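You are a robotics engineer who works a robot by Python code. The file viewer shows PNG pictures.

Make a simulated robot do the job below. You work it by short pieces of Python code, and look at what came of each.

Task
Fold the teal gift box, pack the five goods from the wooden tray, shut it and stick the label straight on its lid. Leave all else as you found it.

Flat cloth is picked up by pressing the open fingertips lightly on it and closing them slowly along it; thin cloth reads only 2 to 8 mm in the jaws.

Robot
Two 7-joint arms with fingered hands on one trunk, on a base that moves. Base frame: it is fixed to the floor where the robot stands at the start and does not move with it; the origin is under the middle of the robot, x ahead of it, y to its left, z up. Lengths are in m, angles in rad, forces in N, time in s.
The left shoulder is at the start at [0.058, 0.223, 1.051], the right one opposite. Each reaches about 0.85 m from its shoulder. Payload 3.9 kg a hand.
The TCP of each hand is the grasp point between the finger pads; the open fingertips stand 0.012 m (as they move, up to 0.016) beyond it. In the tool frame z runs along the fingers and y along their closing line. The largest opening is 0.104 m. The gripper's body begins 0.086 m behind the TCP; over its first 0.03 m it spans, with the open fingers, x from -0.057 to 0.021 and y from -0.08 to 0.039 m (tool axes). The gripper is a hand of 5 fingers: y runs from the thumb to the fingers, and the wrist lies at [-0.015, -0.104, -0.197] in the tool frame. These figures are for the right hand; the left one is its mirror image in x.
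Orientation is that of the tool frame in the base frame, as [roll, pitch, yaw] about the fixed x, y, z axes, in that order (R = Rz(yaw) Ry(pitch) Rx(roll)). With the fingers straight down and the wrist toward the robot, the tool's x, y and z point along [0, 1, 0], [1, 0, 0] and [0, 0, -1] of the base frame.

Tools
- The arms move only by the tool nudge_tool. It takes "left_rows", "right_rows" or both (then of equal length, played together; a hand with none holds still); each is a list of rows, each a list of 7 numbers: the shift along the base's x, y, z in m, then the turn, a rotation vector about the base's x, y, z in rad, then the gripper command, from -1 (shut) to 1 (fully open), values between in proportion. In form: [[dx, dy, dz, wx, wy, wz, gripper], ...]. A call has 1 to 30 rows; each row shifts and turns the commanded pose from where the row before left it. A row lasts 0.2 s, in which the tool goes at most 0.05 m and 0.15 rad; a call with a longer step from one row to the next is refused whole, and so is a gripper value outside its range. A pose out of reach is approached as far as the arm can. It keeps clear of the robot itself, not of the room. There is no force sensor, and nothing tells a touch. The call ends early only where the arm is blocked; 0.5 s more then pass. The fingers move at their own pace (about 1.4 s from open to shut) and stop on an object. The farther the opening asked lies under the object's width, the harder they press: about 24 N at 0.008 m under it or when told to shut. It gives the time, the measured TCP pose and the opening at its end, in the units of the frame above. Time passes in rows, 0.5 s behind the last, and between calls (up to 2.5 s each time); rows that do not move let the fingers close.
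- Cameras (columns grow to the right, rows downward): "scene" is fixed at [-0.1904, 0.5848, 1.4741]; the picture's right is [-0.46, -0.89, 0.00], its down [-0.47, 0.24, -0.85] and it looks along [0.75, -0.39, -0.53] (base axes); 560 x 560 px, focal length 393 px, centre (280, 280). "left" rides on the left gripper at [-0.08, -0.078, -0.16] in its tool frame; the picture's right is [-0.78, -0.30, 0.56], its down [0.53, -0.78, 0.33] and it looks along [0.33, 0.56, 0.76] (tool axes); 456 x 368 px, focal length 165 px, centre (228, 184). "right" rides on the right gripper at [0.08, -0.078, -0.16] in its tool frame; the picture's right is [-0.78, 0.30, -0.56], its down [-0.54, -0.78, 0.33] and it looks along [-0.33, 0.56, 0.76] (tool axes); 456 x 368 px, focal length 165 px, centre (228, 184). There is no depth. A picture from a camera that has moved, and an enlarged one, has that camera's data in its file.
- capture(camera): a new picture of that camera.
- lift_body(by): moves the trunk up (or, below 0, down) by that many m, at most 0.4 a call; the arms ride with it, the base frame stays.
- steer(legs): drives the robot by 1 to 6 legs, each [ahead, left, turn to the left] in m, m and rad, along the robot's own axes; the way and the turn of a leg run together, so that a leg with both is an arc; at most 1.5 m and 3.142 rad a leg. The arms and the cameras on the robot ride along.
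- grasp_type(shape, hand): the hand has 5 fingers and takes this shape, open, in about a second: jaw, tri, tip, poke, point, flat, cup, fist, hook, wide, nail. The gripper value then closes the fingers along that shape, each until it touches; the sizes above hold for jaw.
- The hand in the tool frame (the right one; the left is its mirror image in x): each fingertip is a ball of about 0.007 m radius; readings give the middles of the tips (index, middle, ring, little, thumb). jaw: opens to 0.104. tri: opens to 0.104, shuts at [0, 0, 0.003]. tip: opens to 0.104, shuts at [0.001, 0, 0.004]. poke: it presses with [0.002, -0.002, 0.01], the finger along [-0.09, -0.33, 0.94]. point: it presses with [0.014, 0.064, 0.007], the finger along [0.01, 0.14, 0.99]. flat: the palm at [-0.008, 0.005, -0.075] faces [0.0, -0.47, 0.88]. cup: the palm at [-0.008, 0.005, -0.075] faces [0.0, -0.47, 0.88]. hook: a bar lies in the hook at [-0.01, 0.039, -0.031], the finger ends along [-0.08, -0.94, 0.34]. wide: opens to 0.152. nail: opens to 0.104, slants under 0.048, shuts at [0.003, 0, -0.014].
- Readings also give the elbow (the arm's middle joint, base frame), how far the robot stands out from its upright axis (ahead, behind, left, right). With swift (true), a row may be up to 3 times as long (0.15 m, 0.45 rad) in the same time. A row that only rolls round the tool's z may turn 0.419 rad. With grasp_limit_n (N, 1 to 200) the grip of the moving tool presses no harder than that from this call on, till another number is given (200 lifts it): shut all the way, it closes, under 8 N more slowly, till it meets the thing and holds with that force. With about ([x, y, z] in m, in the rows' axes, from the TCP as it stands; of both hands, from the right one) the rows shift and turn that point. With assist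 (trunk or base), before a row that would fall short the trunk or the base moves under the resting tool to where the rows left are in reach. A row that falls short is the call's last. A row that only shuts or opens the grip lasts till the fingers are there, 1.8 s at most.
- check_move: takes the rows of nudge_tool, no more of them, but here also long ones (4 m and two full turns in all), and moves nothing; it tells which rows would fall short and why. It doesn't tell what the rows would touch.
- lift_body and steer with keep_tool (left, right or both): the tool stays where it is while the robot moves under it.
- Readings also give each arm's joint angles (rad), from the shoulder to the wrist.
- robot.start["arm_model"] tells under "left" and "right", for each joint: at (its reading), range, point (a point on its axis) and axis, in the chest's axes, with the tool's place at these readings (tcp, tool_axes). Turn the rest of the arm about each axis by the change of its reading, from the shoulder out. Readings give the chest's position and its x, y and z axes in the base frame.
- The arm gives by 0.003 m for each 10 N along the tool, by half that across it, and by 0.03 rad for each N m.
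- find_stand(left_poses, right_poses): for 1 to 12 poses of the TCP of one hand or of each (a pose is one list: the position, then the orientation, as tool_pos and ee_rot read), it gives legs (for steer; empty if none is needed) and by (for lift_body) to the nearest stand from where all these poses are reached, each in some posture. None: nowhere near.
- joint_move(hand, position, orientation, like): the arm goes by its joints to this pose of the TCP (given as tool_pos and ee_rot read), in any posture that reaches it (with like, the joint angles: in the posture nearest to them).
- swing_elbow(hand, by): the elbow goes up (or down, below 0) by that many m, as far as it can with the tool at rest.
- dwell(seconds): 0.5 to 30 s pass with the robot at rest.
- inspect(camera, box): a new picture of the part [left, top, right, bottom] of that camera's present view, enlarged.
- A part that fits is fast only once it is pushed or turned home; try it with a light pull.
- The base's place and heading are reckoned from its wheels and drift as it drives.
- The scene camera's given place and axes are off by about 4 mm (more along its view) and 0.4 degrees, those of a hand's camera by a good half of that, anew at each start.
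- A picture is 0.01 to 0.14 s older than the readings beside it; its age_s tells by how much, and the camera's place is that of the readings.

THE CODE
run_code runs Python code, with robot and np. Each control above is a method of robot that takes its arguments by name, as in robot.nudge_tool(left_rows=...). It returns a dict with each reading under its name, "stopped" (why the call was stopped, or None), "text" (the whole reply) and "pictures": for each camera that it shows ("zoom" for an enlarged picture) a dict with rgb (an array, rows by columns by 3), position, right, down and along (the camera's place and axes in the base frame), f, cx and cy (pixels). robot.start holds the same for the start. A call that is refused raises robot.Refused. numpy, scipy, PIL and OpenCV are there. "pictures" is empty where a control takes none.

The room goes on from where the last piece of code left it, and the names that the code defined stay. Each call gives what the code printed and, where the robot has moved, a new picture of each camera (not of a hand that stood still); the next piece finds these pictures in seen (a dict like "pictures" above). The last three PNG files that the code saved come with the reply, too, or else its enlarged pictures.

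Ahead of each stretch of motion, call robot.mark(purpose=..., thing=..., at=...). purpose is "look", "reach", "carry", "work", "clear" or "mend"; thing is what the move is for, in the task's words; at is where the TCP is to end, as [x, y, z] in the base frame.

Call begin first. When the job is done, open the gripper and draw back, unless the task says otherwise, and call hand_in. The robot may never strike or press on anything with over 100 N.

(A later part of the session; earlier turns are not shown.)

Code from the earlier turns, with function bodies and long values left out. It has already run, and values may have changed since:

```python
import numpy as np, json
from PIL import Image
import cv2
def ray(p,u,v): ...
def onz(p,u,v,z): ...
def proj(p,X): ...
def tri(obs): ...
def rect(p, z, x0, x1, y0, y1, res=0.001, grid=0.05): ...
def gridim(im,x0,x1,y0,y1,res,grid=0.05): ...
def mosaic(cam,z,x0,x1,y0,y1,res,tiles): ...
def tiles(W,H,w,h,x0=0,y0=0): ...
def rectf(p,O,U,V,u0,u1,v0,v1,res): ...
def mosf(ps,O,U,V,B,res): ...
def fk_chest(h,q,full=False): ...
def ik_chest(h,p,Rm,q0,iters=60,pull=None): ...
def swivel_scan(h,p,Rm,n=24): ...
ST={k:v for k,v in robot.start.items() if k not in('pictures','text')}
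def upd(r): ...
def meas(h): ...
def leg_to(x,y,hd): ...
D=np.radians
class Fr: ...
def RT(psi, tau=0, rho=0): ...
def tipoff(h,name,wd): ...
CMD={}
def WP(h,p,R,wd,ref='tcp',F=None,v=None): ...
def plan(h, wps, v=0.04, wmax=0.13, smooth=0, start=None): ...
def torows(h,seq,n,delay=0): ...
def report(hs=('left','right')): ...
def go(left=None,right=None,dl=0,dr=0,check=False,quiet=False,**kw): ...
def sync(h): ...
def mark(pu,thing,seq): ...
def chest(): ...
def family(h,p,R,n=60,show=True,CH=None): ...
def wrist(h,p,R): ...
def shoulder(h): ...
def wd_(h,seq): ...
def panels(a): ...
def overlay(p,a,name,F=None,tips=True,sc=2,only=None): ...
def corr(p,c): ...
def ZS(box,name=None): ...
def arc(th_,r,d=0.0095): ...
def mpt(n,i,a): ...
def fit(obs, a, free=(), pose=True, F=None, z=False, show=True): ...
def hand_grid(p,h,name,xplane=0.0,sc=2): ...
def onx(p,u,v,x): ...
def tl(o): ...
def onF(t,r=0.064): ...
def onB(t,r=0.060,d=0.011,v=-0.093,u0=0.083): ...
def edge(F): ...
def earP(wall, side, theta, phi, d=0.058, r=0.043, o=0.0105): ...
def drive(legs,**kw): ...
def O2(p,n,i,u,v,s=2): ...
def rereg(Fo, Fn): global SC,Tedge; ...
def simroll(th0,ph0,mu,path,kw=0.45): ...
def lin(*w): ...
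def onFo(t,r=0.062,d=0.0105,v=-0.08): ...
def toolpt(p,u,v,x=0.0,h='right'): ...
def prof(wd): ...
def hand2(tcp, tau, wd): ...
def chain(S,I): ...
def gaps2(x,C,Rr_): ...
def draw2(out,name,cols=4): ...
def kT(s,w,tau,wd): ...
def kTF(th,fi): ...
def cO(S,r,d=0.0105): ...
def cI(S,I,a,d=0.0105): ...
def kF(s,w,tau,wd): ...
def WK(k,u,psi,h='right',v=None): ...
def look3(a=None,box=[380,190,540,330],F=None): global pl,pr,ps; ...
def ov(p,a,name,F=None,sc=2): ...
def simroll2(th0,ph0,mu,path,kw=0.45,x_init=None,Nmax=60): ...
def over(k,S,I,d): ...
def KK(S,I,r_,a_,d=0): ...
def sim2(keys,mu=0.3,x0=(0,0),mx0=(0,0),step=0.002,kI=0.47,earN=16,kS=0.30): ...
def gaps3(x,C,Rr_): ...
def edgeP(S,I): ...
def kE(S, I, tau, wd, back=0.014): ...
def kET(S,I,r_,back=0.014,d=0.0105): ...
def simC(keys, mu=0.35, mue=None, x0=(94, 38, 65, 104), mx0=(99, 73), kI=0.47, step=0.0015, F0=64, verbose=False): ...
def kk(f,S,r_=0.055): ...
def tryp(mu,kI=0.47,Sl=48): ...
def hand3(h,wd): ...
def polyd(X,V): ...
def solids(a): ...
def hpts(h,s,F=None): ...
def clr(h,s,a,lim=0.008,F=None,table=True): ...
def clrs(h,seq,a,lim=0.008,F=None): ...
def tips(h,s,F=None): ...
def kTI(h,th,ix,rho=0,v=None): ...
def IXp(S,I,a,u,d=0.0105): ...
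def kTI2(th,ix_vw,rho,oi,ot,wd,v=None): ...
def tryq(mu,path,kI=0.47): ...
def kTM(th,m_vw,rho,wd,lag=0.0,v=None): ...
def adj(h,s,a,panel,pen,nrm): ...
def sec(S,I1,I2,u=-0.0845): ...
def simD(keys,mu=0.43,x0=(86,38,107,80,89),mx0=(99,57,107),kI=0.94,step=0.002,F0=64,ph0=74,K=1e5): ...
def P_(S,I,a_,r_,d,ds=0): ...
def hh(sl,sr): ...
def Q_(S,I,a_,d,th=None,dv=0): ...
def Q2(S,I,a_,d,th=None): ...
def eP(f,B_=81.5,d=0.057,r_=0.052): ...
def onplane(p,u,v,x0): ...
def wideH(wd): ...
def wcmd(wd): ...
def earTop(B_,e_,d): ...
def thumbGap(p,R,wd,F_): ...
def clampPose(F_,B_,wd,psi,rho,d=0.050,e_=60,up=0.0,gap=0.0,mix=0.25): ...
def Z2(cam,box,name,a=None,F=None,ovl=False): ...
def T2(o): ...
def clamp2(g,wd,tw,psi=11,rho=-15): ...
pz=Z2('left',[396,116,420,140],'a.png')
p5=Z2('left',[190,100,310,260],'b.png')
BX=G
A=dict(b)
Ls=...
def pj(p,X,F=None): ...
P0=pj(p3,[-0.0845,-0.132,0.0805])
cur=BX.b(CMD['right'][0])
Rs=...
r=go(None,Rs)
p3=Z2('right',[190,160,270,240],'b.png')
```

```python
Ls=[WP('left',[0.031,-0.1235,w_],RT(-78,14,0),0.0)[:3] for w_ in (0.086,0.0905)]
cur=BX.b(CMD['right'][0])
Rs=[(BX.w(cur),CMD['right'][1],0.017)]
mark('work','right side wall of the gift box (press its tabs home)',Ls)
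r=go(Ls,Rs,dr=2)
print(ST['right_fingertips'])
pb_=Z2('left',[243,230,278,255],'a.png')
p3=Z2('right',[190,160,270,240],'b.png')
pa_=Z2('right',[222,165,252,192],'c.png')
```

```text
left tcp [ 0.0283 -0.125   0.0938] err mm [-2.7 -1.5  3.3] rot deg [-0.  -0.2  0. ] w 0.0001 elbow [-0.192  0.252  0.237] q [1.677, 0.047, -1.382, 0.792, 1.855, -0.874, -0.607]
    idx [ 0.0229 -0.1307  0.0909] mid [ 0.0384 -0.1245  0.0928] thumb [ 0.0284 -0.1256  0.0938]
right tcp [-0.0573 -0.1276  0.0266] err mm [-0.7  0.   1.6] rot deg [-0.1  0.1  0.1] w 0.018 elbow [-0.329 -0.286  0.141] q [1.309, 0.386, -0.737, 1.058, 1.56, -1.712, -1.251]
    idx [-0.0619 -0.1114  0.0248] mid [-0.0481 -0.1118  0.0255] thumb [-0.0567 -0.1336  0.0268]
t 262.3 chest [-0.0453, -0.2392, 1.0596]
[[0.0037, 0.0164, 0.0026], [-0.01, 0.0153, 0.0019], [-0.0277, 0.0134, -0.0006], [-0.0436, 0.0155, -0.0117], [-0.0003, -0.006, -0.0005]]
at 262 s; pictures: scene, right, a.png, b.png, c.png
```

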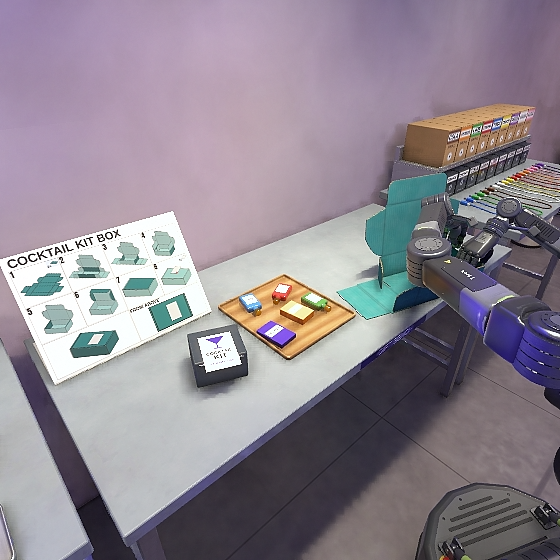

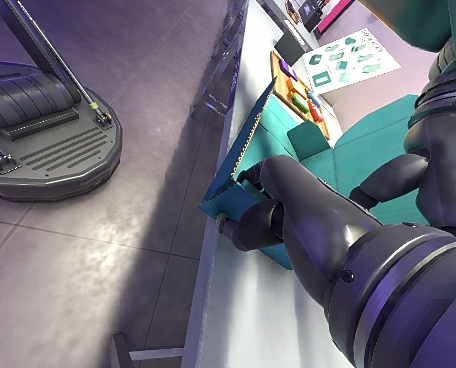

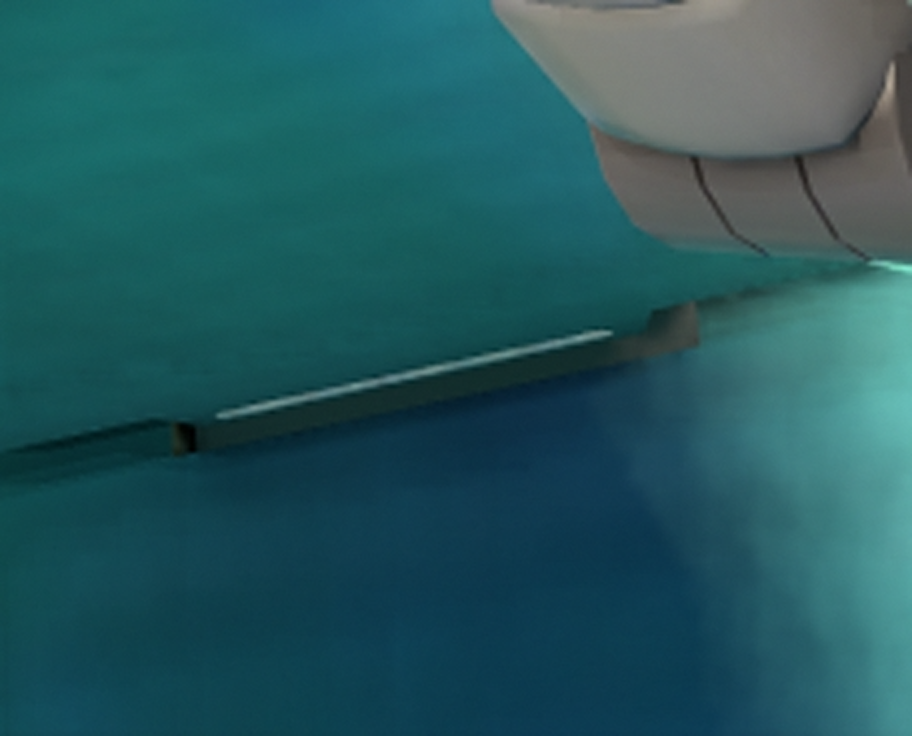

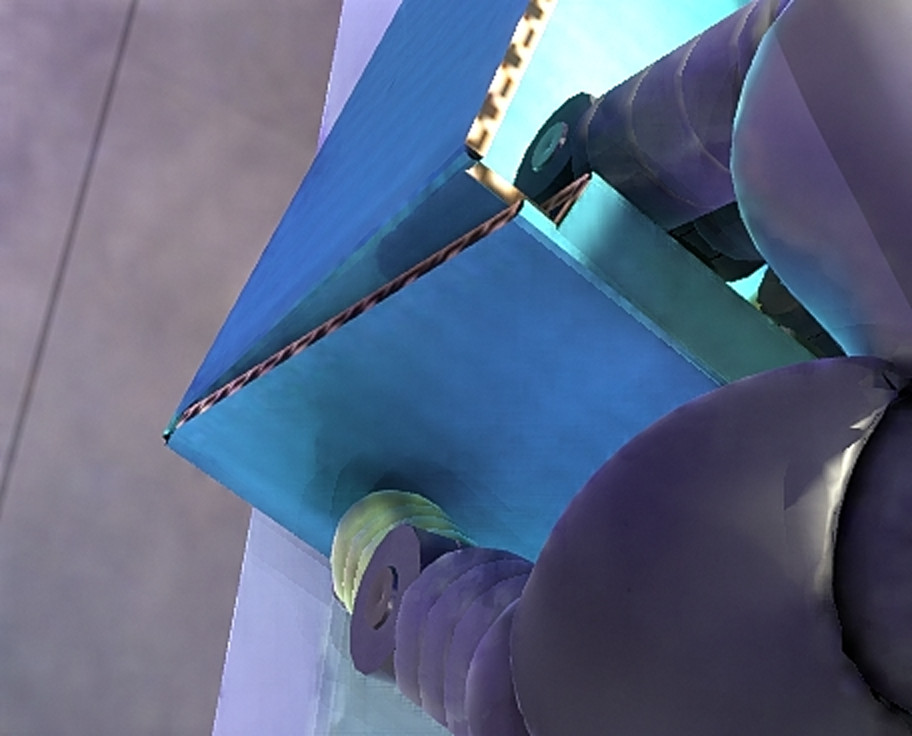

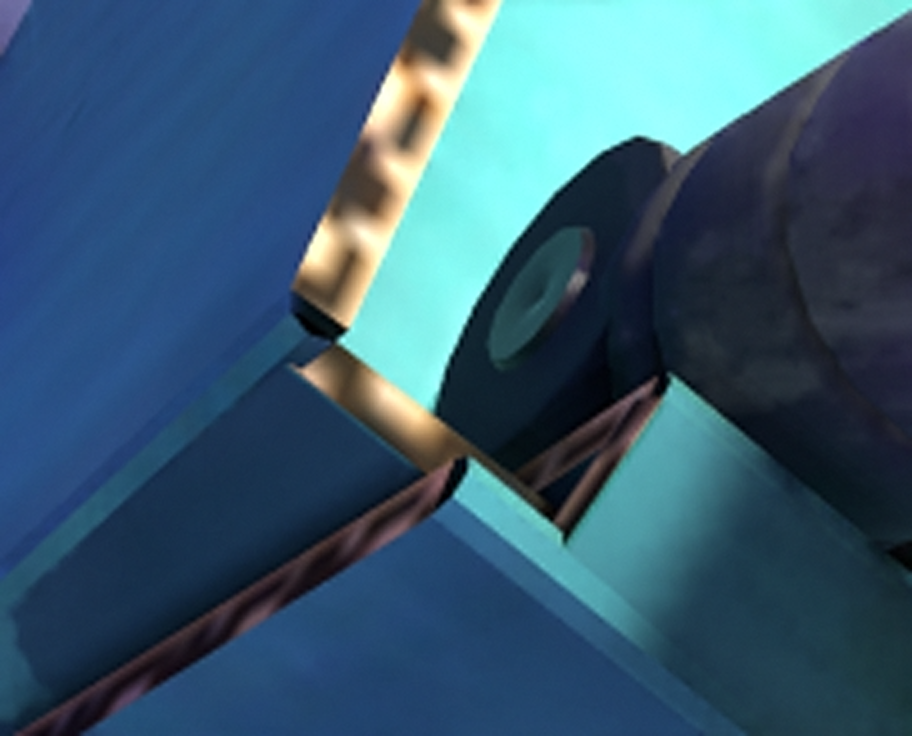

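```python
def perp(p,e0,e1,q,X0):
    # signed px distance of pick q from the line e0-e1 (2x picks) and px per mm for outward v and up w at X0
    e0,e1,q=map(lambda z:np.array(z,float),(e0,e1,q));d=(e1-e0)/np.linalg.norm(e1-e0);n=np.array([d[1],-d[0]])
    J=[(proj(p,BX.w(np.array(X0)+dd))[0]-proj(p,BX.w(X0))[0])*2@n for dd in ([0,-.001,0],[0,0,.001])]
    return (q-e0)@n,J
X0=[0.044,-0.1205,0.003]
for nm,q1,q2 in (('tab bottom',(520,425),(400,392)),('stripe',(530,395),(410,374)),('wall bottom',(558,375),(430,361))):
    a1,J1=perp(pz,(262,160),(685,728),q1,X0);a2,J2=perp(pb_,(173,457),(698,346),q2,X0)
    print(nm,round(a1,1),np.round(J1,1),round(a2,1),np.round(J2,1),'-> out,up mm',np.round(np.linalg.solve([J1,J2],[a1,a2]),2))
im=cv2.resize(p5['rgb'][120:310,180:240],None,fx=5,fy=5,interpolation=cv2.INTER_CUBIC);Image.fromarray(im).save('a.png')
im=cv2.resize(pb_['rgb'][120:260,60:380],None,fx=3,fy=3,interpolation=cv2.INTER_CUBIC).astype(float);im=np.clip(im*2.2,0,255).astype(np.uint8);Image.fromarray(im).save('b.png')
p7=Z2('scene',[385,280,415,310],'c.png')
```

```text
tab bottom 48.6 [25.5 19.7] 16.6 [17.2  6.6] -> out,up mm [0.04 2.42]
stripe 74.6 [25.5 19.7] 32.2 [17.2  6.6] -> out,up mm [0.83 2.71]
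wall bottom 109.0 [25.5 19.7] 40.8 [17.2  6.6] -> out,up mm [0.49 4.9 ]
at 262 s; pictures: a.png, b.png, c.png
```

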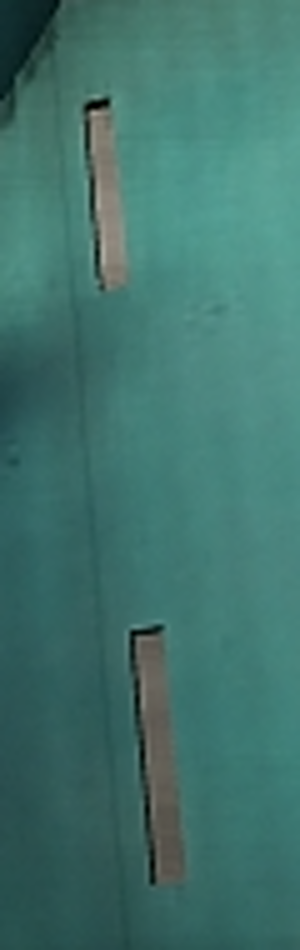

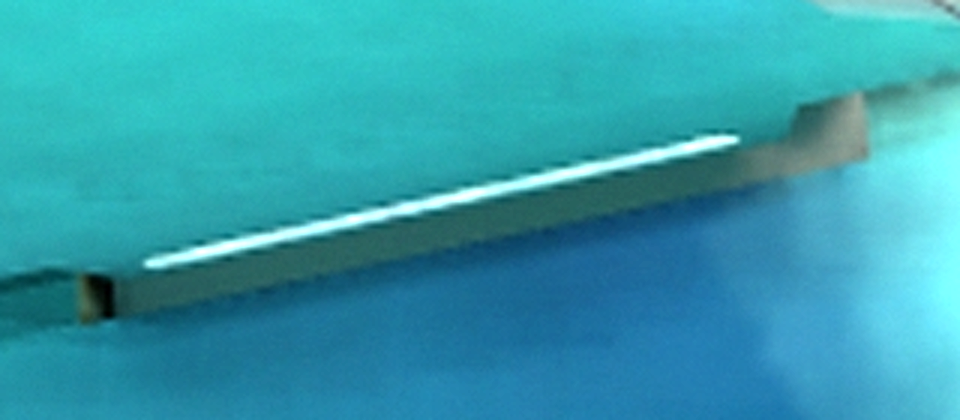

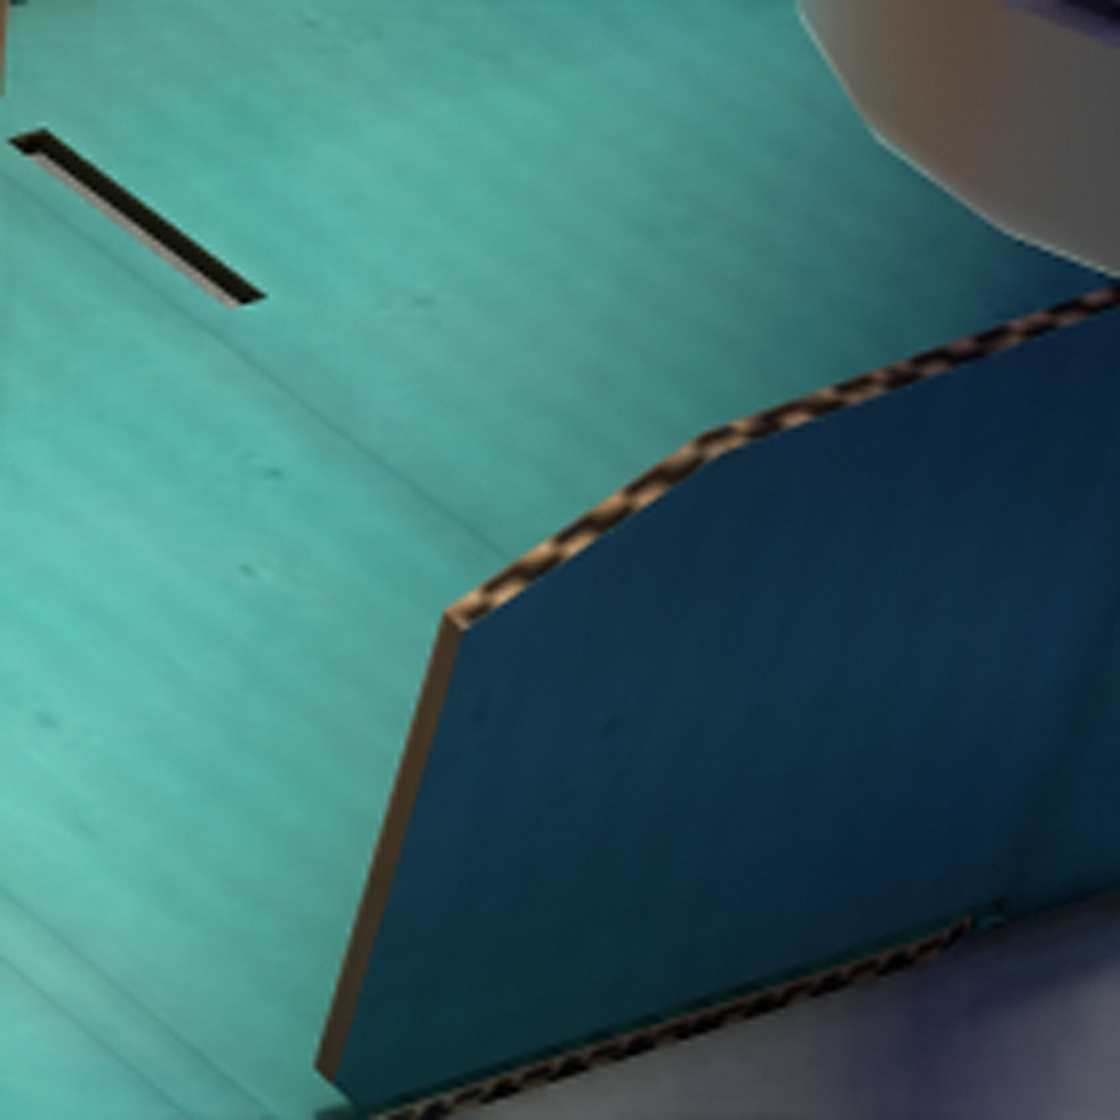

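```python
p4=Z2('scene',[330,255,410,335],'a.png')
p5=Z2('right',[240,60,350,170],'b.png')
p6=Z2('scene',[355,165,465,275],'c.png')
```

```text
at 262 s; pictures: a.png, b.png, c.png
```

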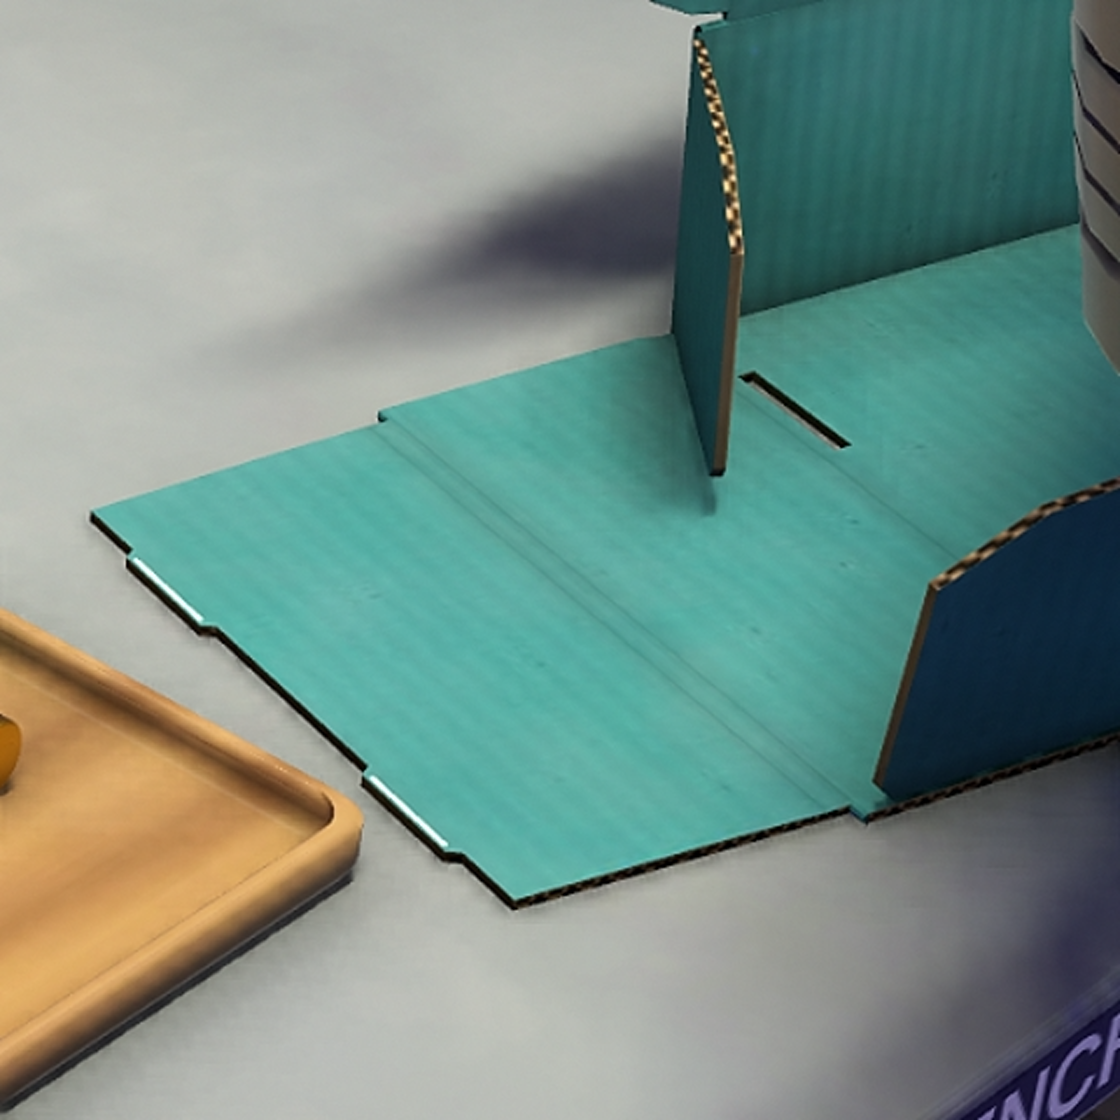

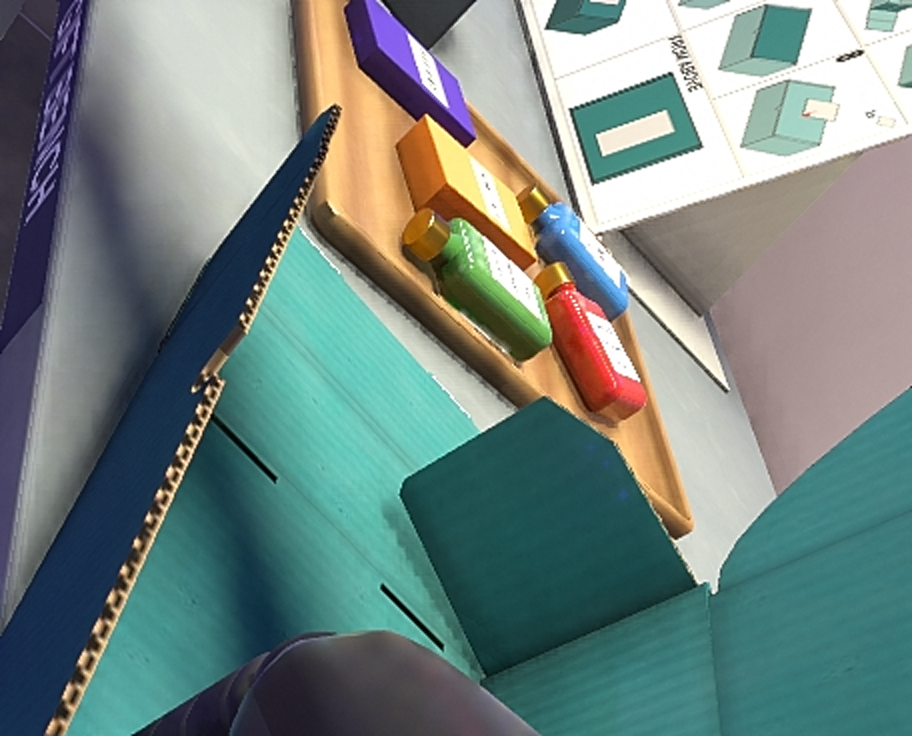

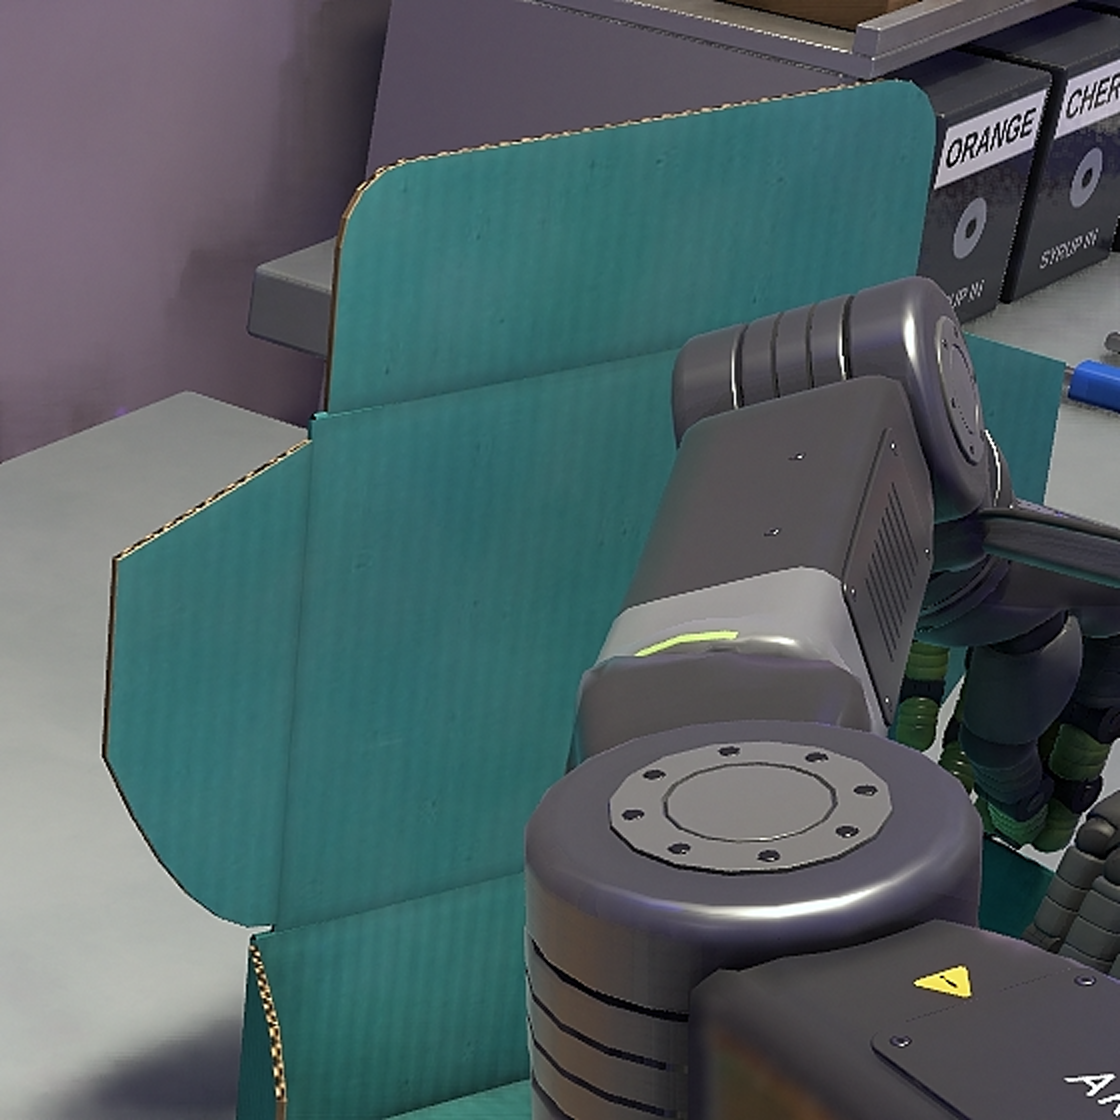

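```python
obs=[O2(p4,'IL',2,91,511),O2(p4,'IL',1,514,902),O2(p4,'SL',1,868,815),O2(p4,'SL',2,381,413),O2(p4,'slotL1',2,740,378),O2(p4,'slotL1',0,851,444),O2(p4,'eBL',2,744,252),O2(p4,'eBL',1,724,472),O2(p4,'eFL',2,930,585),O2(p4,'eFL',1,874,778),
 O2(p6,'lid',2,318,415),O2(p6,'fL',4,118,559),O2(p6,'fR',4,1065,362),O2(p6,'lid',1,274,928),O2(p5,'eBL',2,544,397),O2(p5,'eBL',1,400,490),O2(p5,'eFL',2,340,107),O2(p5,'lid',1,716,595),O2(p3,'SR',0,174,428),O2(p3,'F',3,482,155),O2(pb_,'slotR1',0,698,346),O2(pb_,'slotR1',3,173,457)]
G,b=fit(obs,dict(A),['B','F','eBL','lid'],pose=True)
BX=G;A=dict(b)
for d_,psi,tau,rho in((0.062,-105,10,10),(0.062,-105,10,18),(0.062,-100,15,10),(0.066,-110,10,15)):
    P=earP(1,1,A['B'],A['eBL'],d_,0.048,0.001);s=WP('left',P,RT(psi,tau,rho),0.004)[:3]
    print(np.round(P,4),psi,tau,rho,np.round(np.linalg.norm(wrist('left',s[0],s[1])-shoulder('left')),3),clr('left',s,dict(A,B=88),0.02))
```

```text
shift [ 0.0038 -0.0003  0.    ] turn -1.51 heading -1.96 {'B': np.float64(84.0), 'F': np.float64(85.8), 'eBL': np.float64(59.7), 'lid': np.float64(1.4)} res mm [ 0.  -1.1  0.  -1.8 -0.7 -2.  -0.2 -2.  -0.9 -1.6 -0.7 -1.2 -0.8 -2.2
 -0.3 -0.2 -0.8 -3.1 -0.6  1.5 -0.4  1.6  0.1  0.5 -0.4 -0.2 -1.  -0.2
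 -0.9 -1.3 -3.  -3.  -6.3  3.3 -4.2  0.8 -3.4  0.5 -0.8  1.  -0.7  0.5
 -0.   0.3]
[0.0353 0.1581 0.0563] -105 10 10 0.578 {'little-B': 13, 'little-lid': 16, 'thumb-eBL': 2, 'index-eBL': 0, 'ring-eBL': -7, 'little-eBL': -5, 'middle-eBL': -4, 'little-fL': 9, 'palm3-fL': 7}
[0.0353 0.1581 0.0563] -105 10 18 0.555 {'little-B': 16, 'thumb-eBL': 2, 'index-eBL': 0, 'ring-eBL': -7, 'little-eBL': -2, 'middle-eBL': -3, 'little-fL': 12}
[0.0353 0.1581 0.0563] -100 15 10 0.571 {'little-B': 15, 'little-lid': 19, 'thumb-eBL': 1, 'index-eBL': 1, 'ring-eBL': -8, 'little-eBL': 0, 'middle-eBL': -4, 'little-fL': 8, 'palm3-fL': 8}
[0.0318 0.1601 0.0566] -110 10 15 0.572 {'little-B': 19, 'thumb-eBL': 2, 'index-eBL': 0, 'ring-eBL': -5, 'little-eBL': -5, 'middle-eBL': -2, 'little-fL': 16, 'palm3-fL': 17}
at 262 s; pictures: none, as the robot has not moved
```

```python
P=earP(1,1,A['B'],A['eBL'],0.064,0.047,0.001);Re=RT(-108,10,12)
cur=BX.b(CMD['left'][0])
La=plan('left',[WP('left',cur+[-0.003,0.008,0.022],RT(-80,14,2),0.0,v=0.02),WP('left',[0.018,0.02,0.122],RT(-93,12,8),0.02),WP('left',P+[-0.003,-0.008,0.055],Re,0.04),WP('left',P+[0,0,0.02],Re,0.04,v=0.025),WP('left',P,Re,0.03,v=0.015)],v=0.04,smooth=1)
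La+=[(La[-1][0],La[-1][1],0.012),(La[-1][0],La[-1][1],0.0),(La[-1][0],La[-1][1],0.0)]
clrs('left',La[:-3],A,0.012)
Lb=[WP('left',P+f*np.array([-0.0045,0,-0.0105]),Re,0.0)[:3] for f in (0.33,0.67,1)]
r=go(La+Lb,None,check=True)
if 'every row' in r['text']:
    mark('reach','rear left ear of the gift box',La);r=go(La,None,quiet=True)
    mark('work','back wall of the gift box (by its left ear)',Lb);r=go(Lb,None)
    look3(dict(A,B=89),box=[335,170,515,345])
```

```text
0 [ 0.028 -0.11   0.106] 0.593 {}
1 [ 0.025 -0.083  0.114] 0.584 {}
2 [ 0.023 -0.046  0.117] 0.573 {}
3 [ 0.02  -0.007  0.12 ] 0.563 {}
4 [0.02  0.031 0.12 ] 0.558 {}
5 [0.023 0.069 0.118] 0.56 {}
6 [0.026 0.108 0.114] 0.566 {}
7 [0.03  0.139 0.107] 0.573 {}
8 [0.032 0.154 0.09 ] 0.576 {}
9 [0.033 0.158 0.071] 0.577 {}
10 [0.033 0.159 0.055] 0.577 {'middle-eBL': 12, 'ring-eBL': 9, 'little-eBL': 5}
17 rows: every row is in reach
left fingertips at the last pose, as now bent (base frame): [[0.571, -0.186, 0.842], [0.587, -0.189, 0.847], [0.602, -0.197, 0.853], [0.614, -0.2, 0.868], [0.578, -0.185, 0.846]]
left tcp [0.0258 0.1577 0.0506] err mm [-3.2 -1.5  5.6] rot deg [-0.7 -0.4 -0.6] w 0.0082 elbow [-0.227  0.423  0.205] q [1.532, 0.599, -1.229, 0.998, 2.101, -1.353, -1.536]
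    idx [0.0196 0.1502 0.0479] mid [0.033  0.1445 0.0519] thumb [0.0258 0.1602 0.0503]
right tcp [-0.0575 -0.1292  0.0258] err mm [-0.4 -0.3  0.8] rot deg [-0.1  0.2  0.1] w 0.0165 elbow [-0.325 -0.296  0.14 ] q [1.311, 0.382, -0.737, 1.051, 1.56, -1.712, -1.253]
    idx [-0.0624 -0.1129  0.0242] mid [-0.0488 -0.1131  0.0246] thumb [-0.0559 -0.1352  0.0244]
t 267.6 chest [-0.0475, -0.2379, 1.0586]
at 268 s; pictures: scene, left, ll.png, rr.png, ss.png
```

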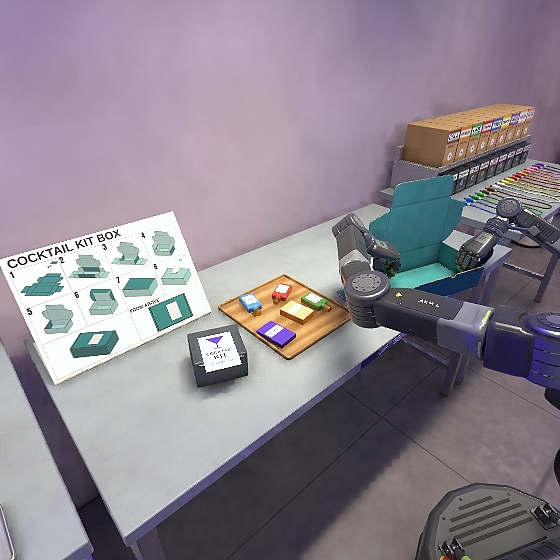

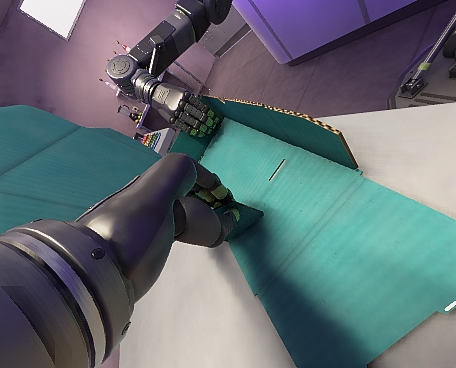

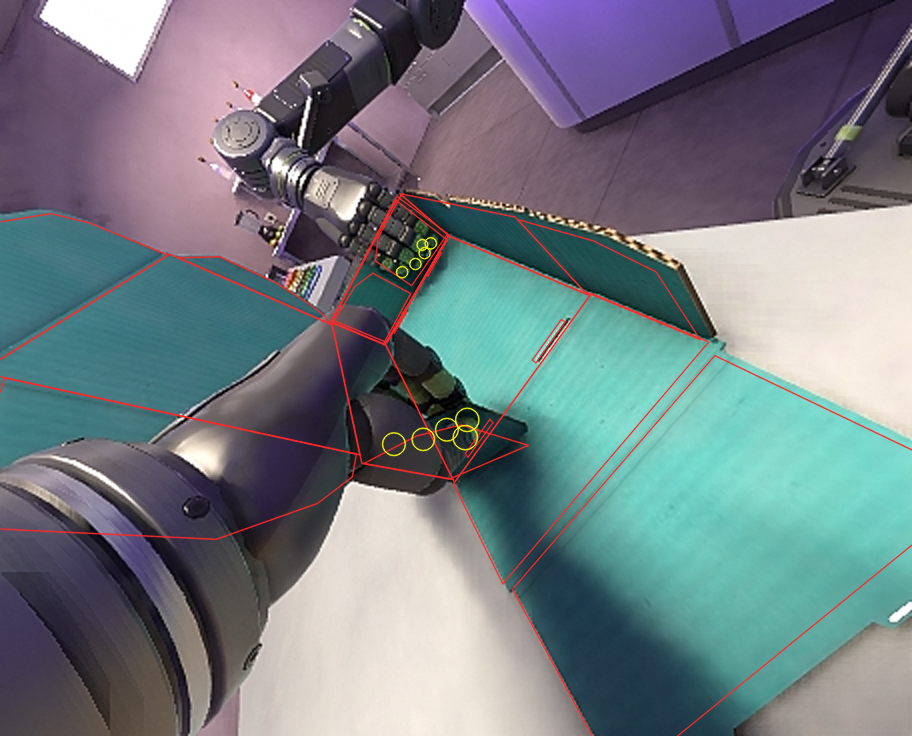

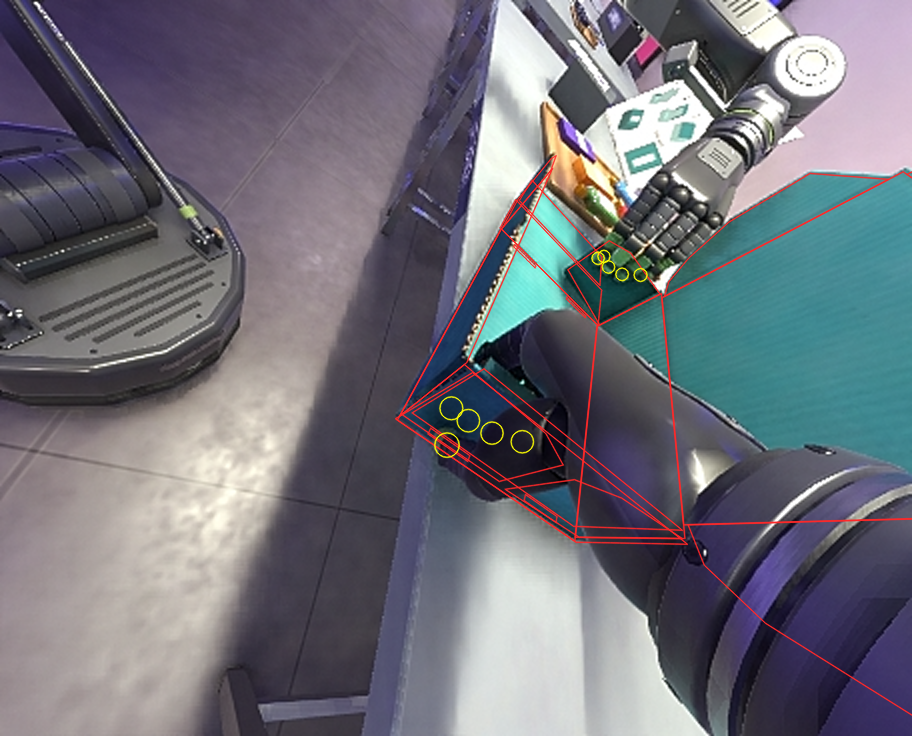

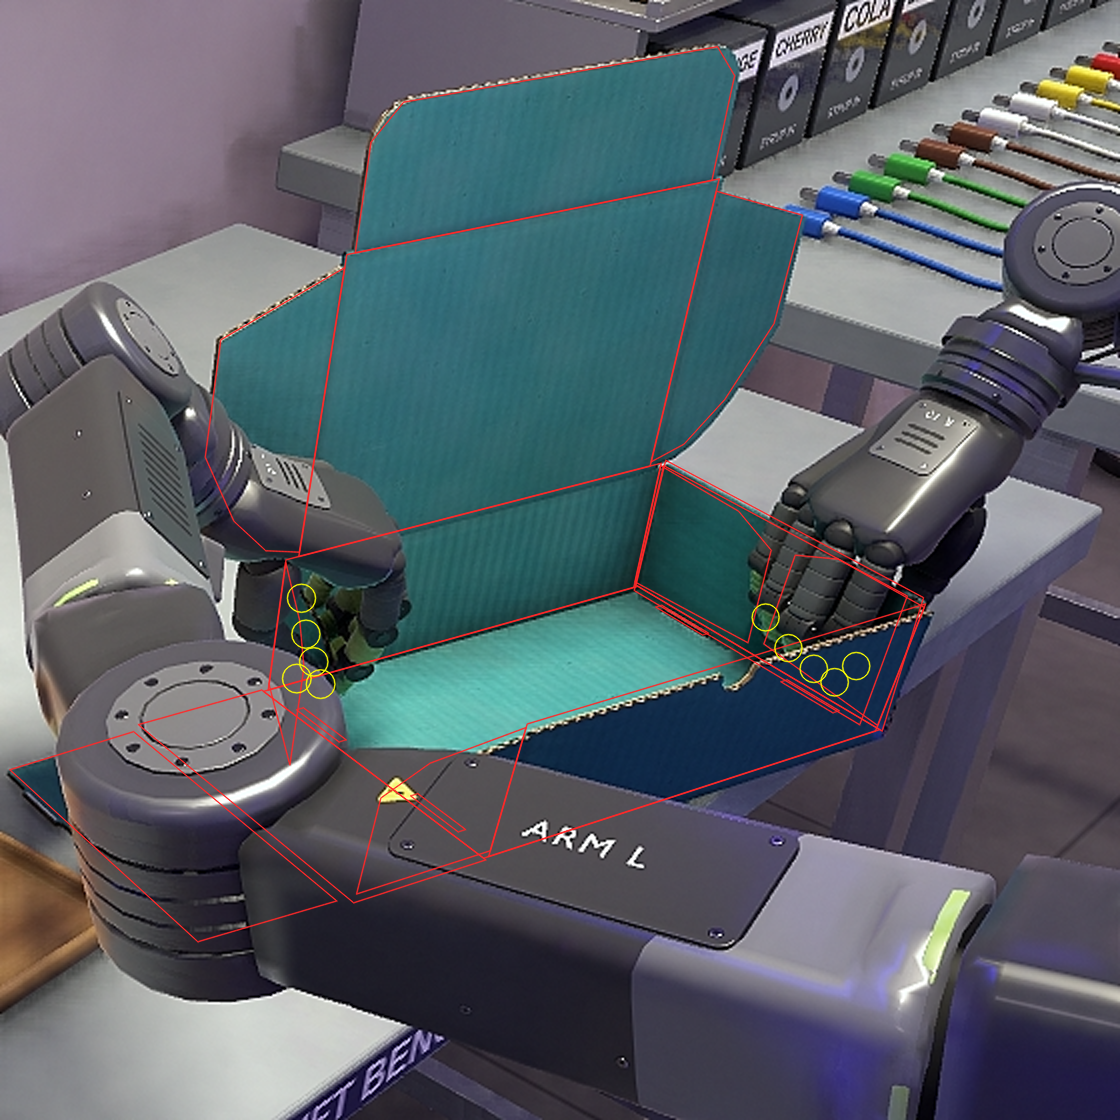

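```python
p2=Z2('scene',[430,255,465,285],'a.png')
p3=Z2('right',[190,160,270,240],'b.png')
p1=Z2('left',[165,85,245,185],'c.png')
```

```text
at 268 s; pictures: a.png, b.png, c.png
```

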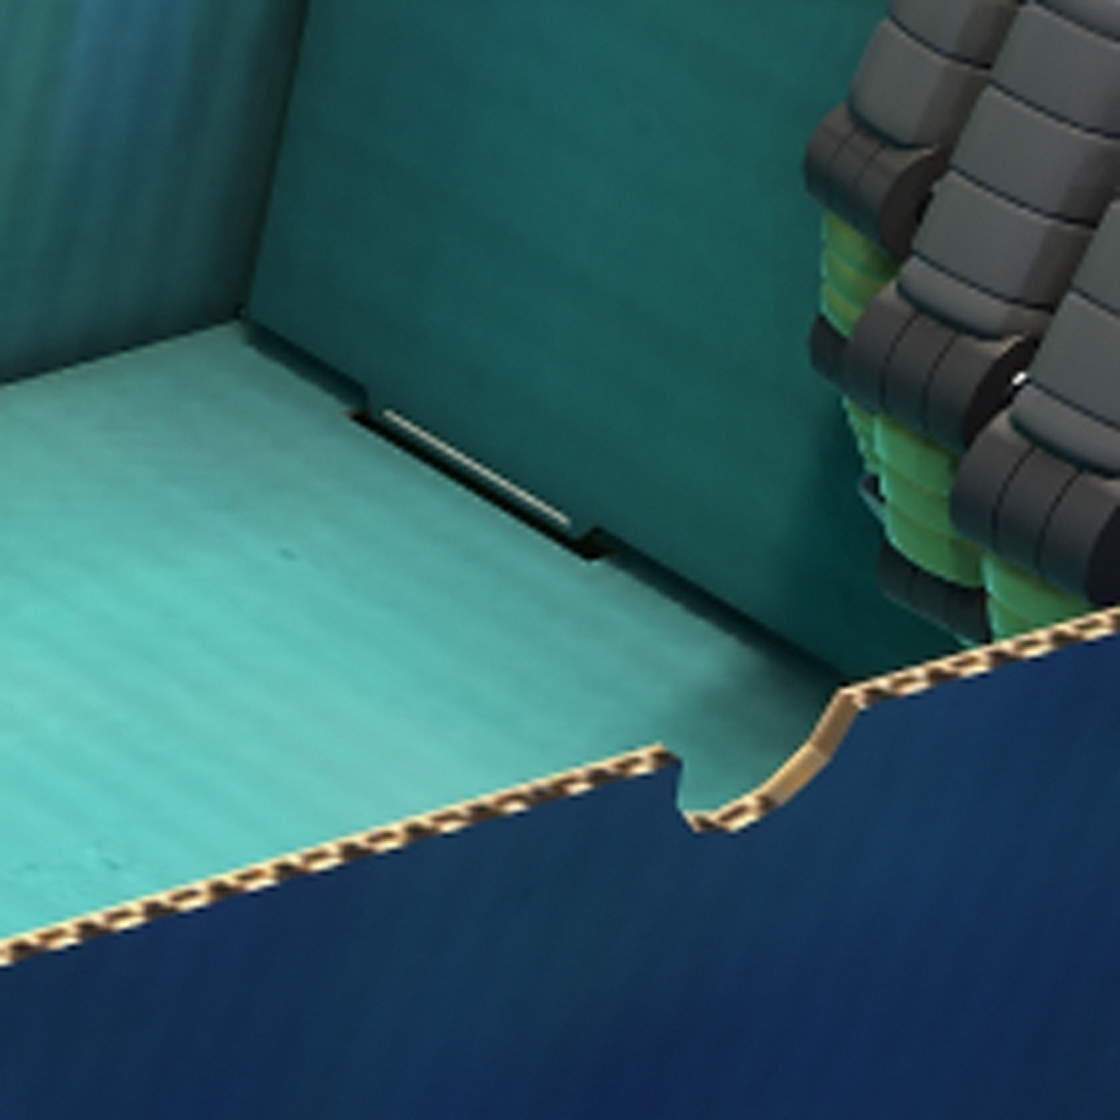

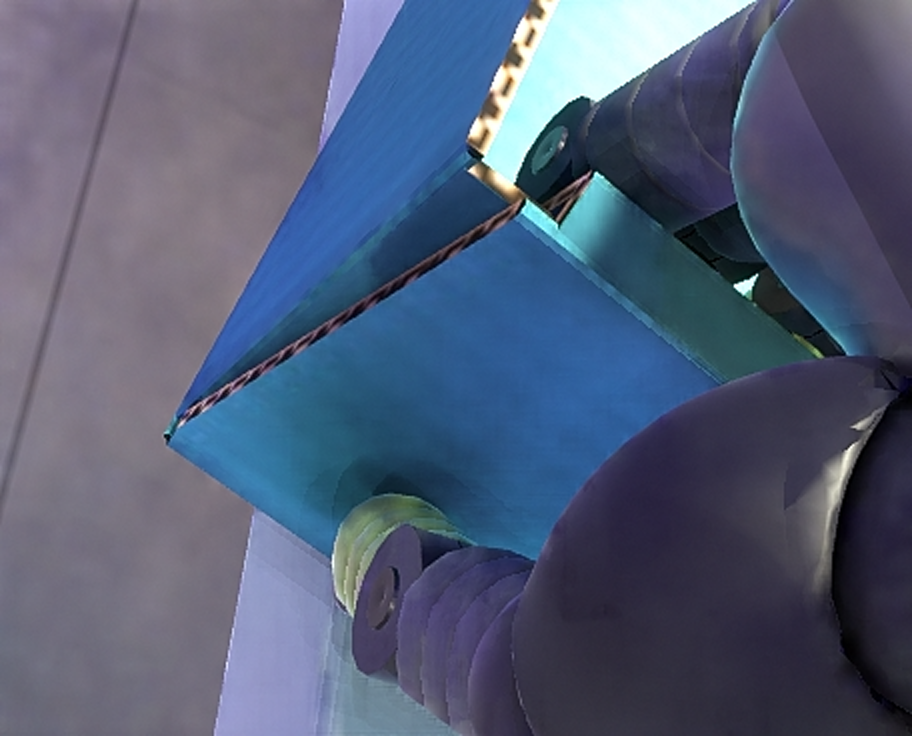

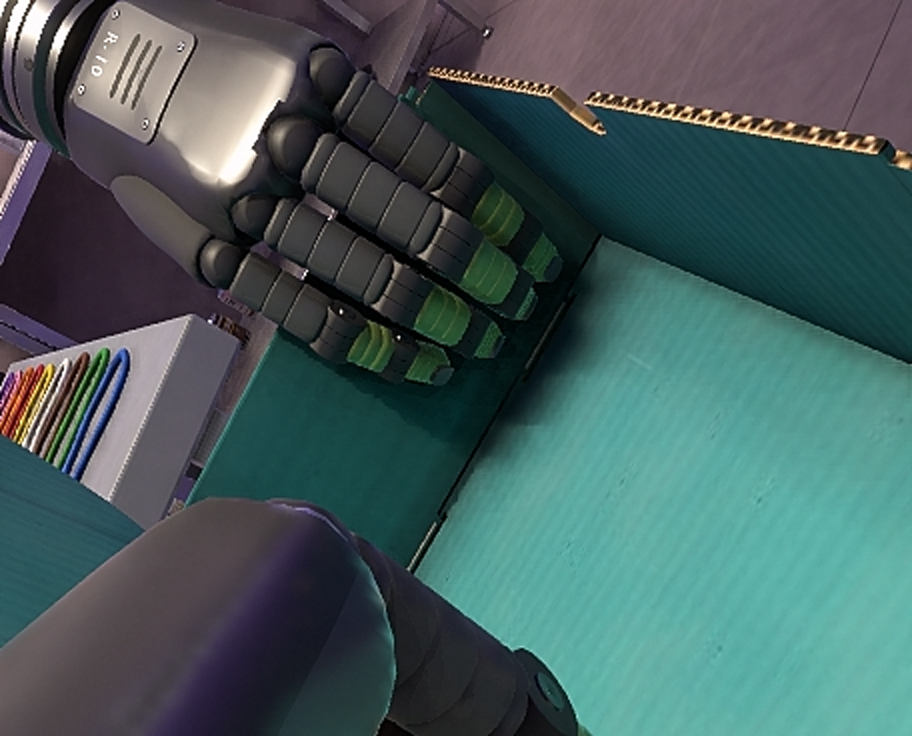

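```python
pa_=Z2('left',[200,118,230,148],'a.png')
pb_=Z2('left',[194,140,218,168],'b.png')
pc_=Z2('left',[270,95,380,190],'c.png')
print(BX.b(pa_['position']))
```

```text
[-0.04681113  0.29017715  0.17329991]
at 268 s; pictures: a.png, b.png, c.png
```

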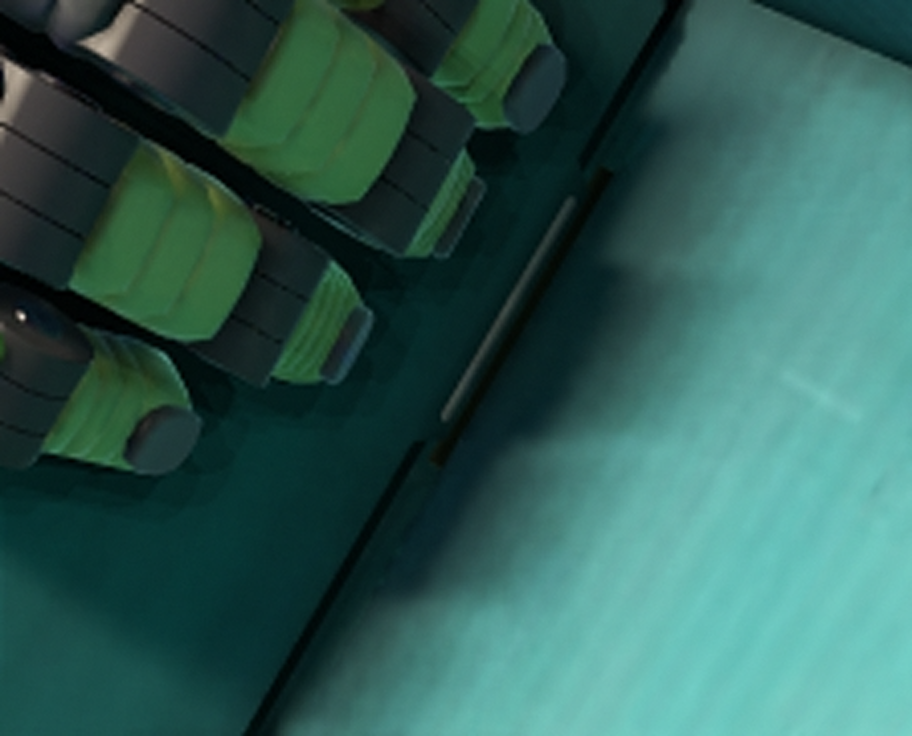

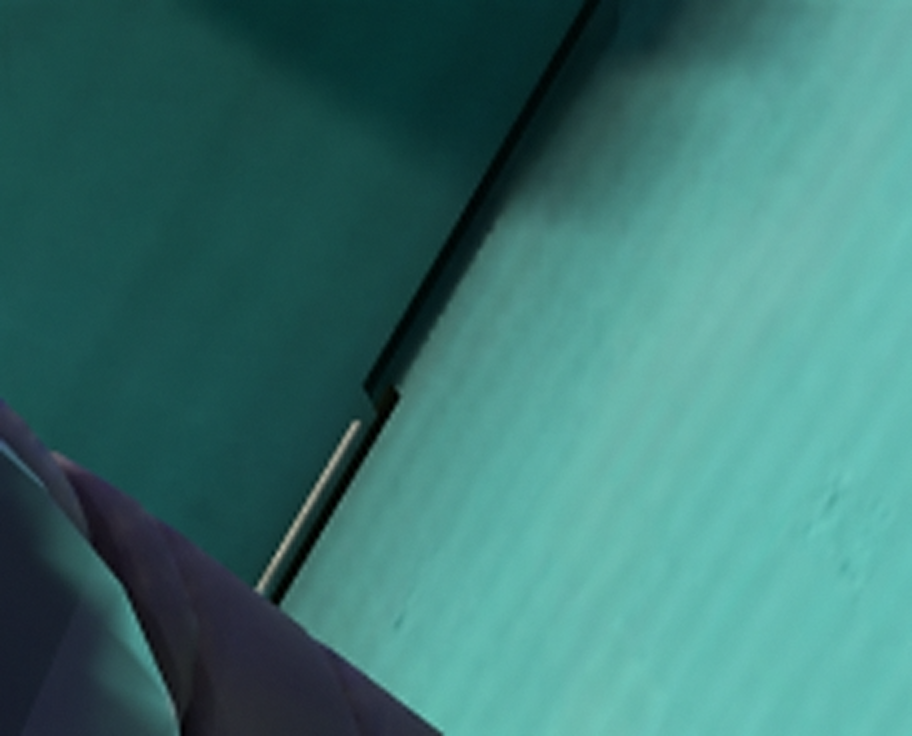

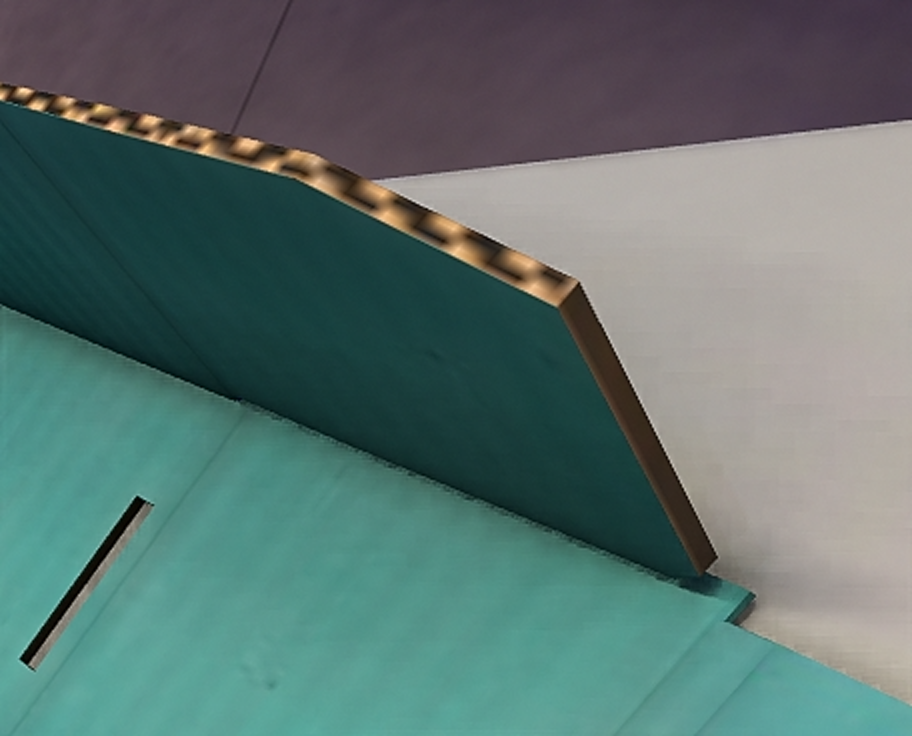

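```python
def onv(p,u,v,v0):
    o,d=ray(p,u/2,v/2);o=BX.b(o);d=BX.R.T@d;return o+d*(v0-o[1])/d[1]
def onw(p,u,v,w0):
    o,d=ray(p,u/2,v/2);o=BX.b(o);d=BX.R.T@d;return o+d*(w0-o[2])/d[2]
c=onw(pc_,727,622,0.002);print('panel corner',c,onw(pc_,752,594,0.002),'slot',onw(pc_,137,496,.002),onw(pc_,153,504,.002),onw(pc_,20,661,.002),onw(pc_,35,670,.002))
for v0 in (0.2045,0.2075):
    t=onv(pc_,558,306,v0);bt=onv(pc_,700,572,v0);t2=onv(pc_,579,281,v0);print(t,bt,'F=',np.degrees(np.arctan2(t[2]-bt[2],bt[0]-t[0])),'thick',np.linalg.norm(t2-t))
t=onv(p1,430,78,-0.126);bt=onv(p1,601,236,-0.126);print(t,bt,'F=',np.degrees(np.arctan2(t[2]-bt[2],bt[0]-t[0])))
X0=[0.03,-0.1205,0.003]
for nm,q in (('tab bottom',(377,413)),('stripe',(357,423)),('wall bottom',(363,384))):
    print(nm,perp(pb_,(399,397),(279,603),q,X0))
```

```text
panel corner [-0.08304475  0.21257307  0.002     ] [-0.08701378  0.212632    0.002     ] slot [-0.06386753  0.12416019  0.002     ] [-0.06396472  0.12833868  0.002     ] [-0.02872944  0.12454431  0.002     ] [-0.02912425  0.12880481  0.002     ]
[-0.0934168   0.2045      0.05307453] [-0.08810437  0.2045     -0.00206988] F= 84.49729750805307 thick 0.0028752904709350466
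[-0.09178489  0.2075      0.05728425] [-0.08665848  0.2075      0.00407072] F= 84.49729750805307 thick 0.0027746116798593496
[-0.09263278 -0.126       0.07730805] [-0.0850839  -0.126       0.00328421] F= 84.17716155935524
tab bottom (np.float64(-10.956237042378723), [np.float64(-3.850910311791335), np.float64(-9.326821702182952)])
stripe (np.float64(-23.204404026967495), [np.float64(-3.850910311791335), np.float64(-9.326821702182952)])
wall bottom (np.float64(-37.65052974440712), [np.float64(-3.850910311791335), np.float64(-9.326821702182952)])
at 268 s; pictures: none, as the robot has not moved
```

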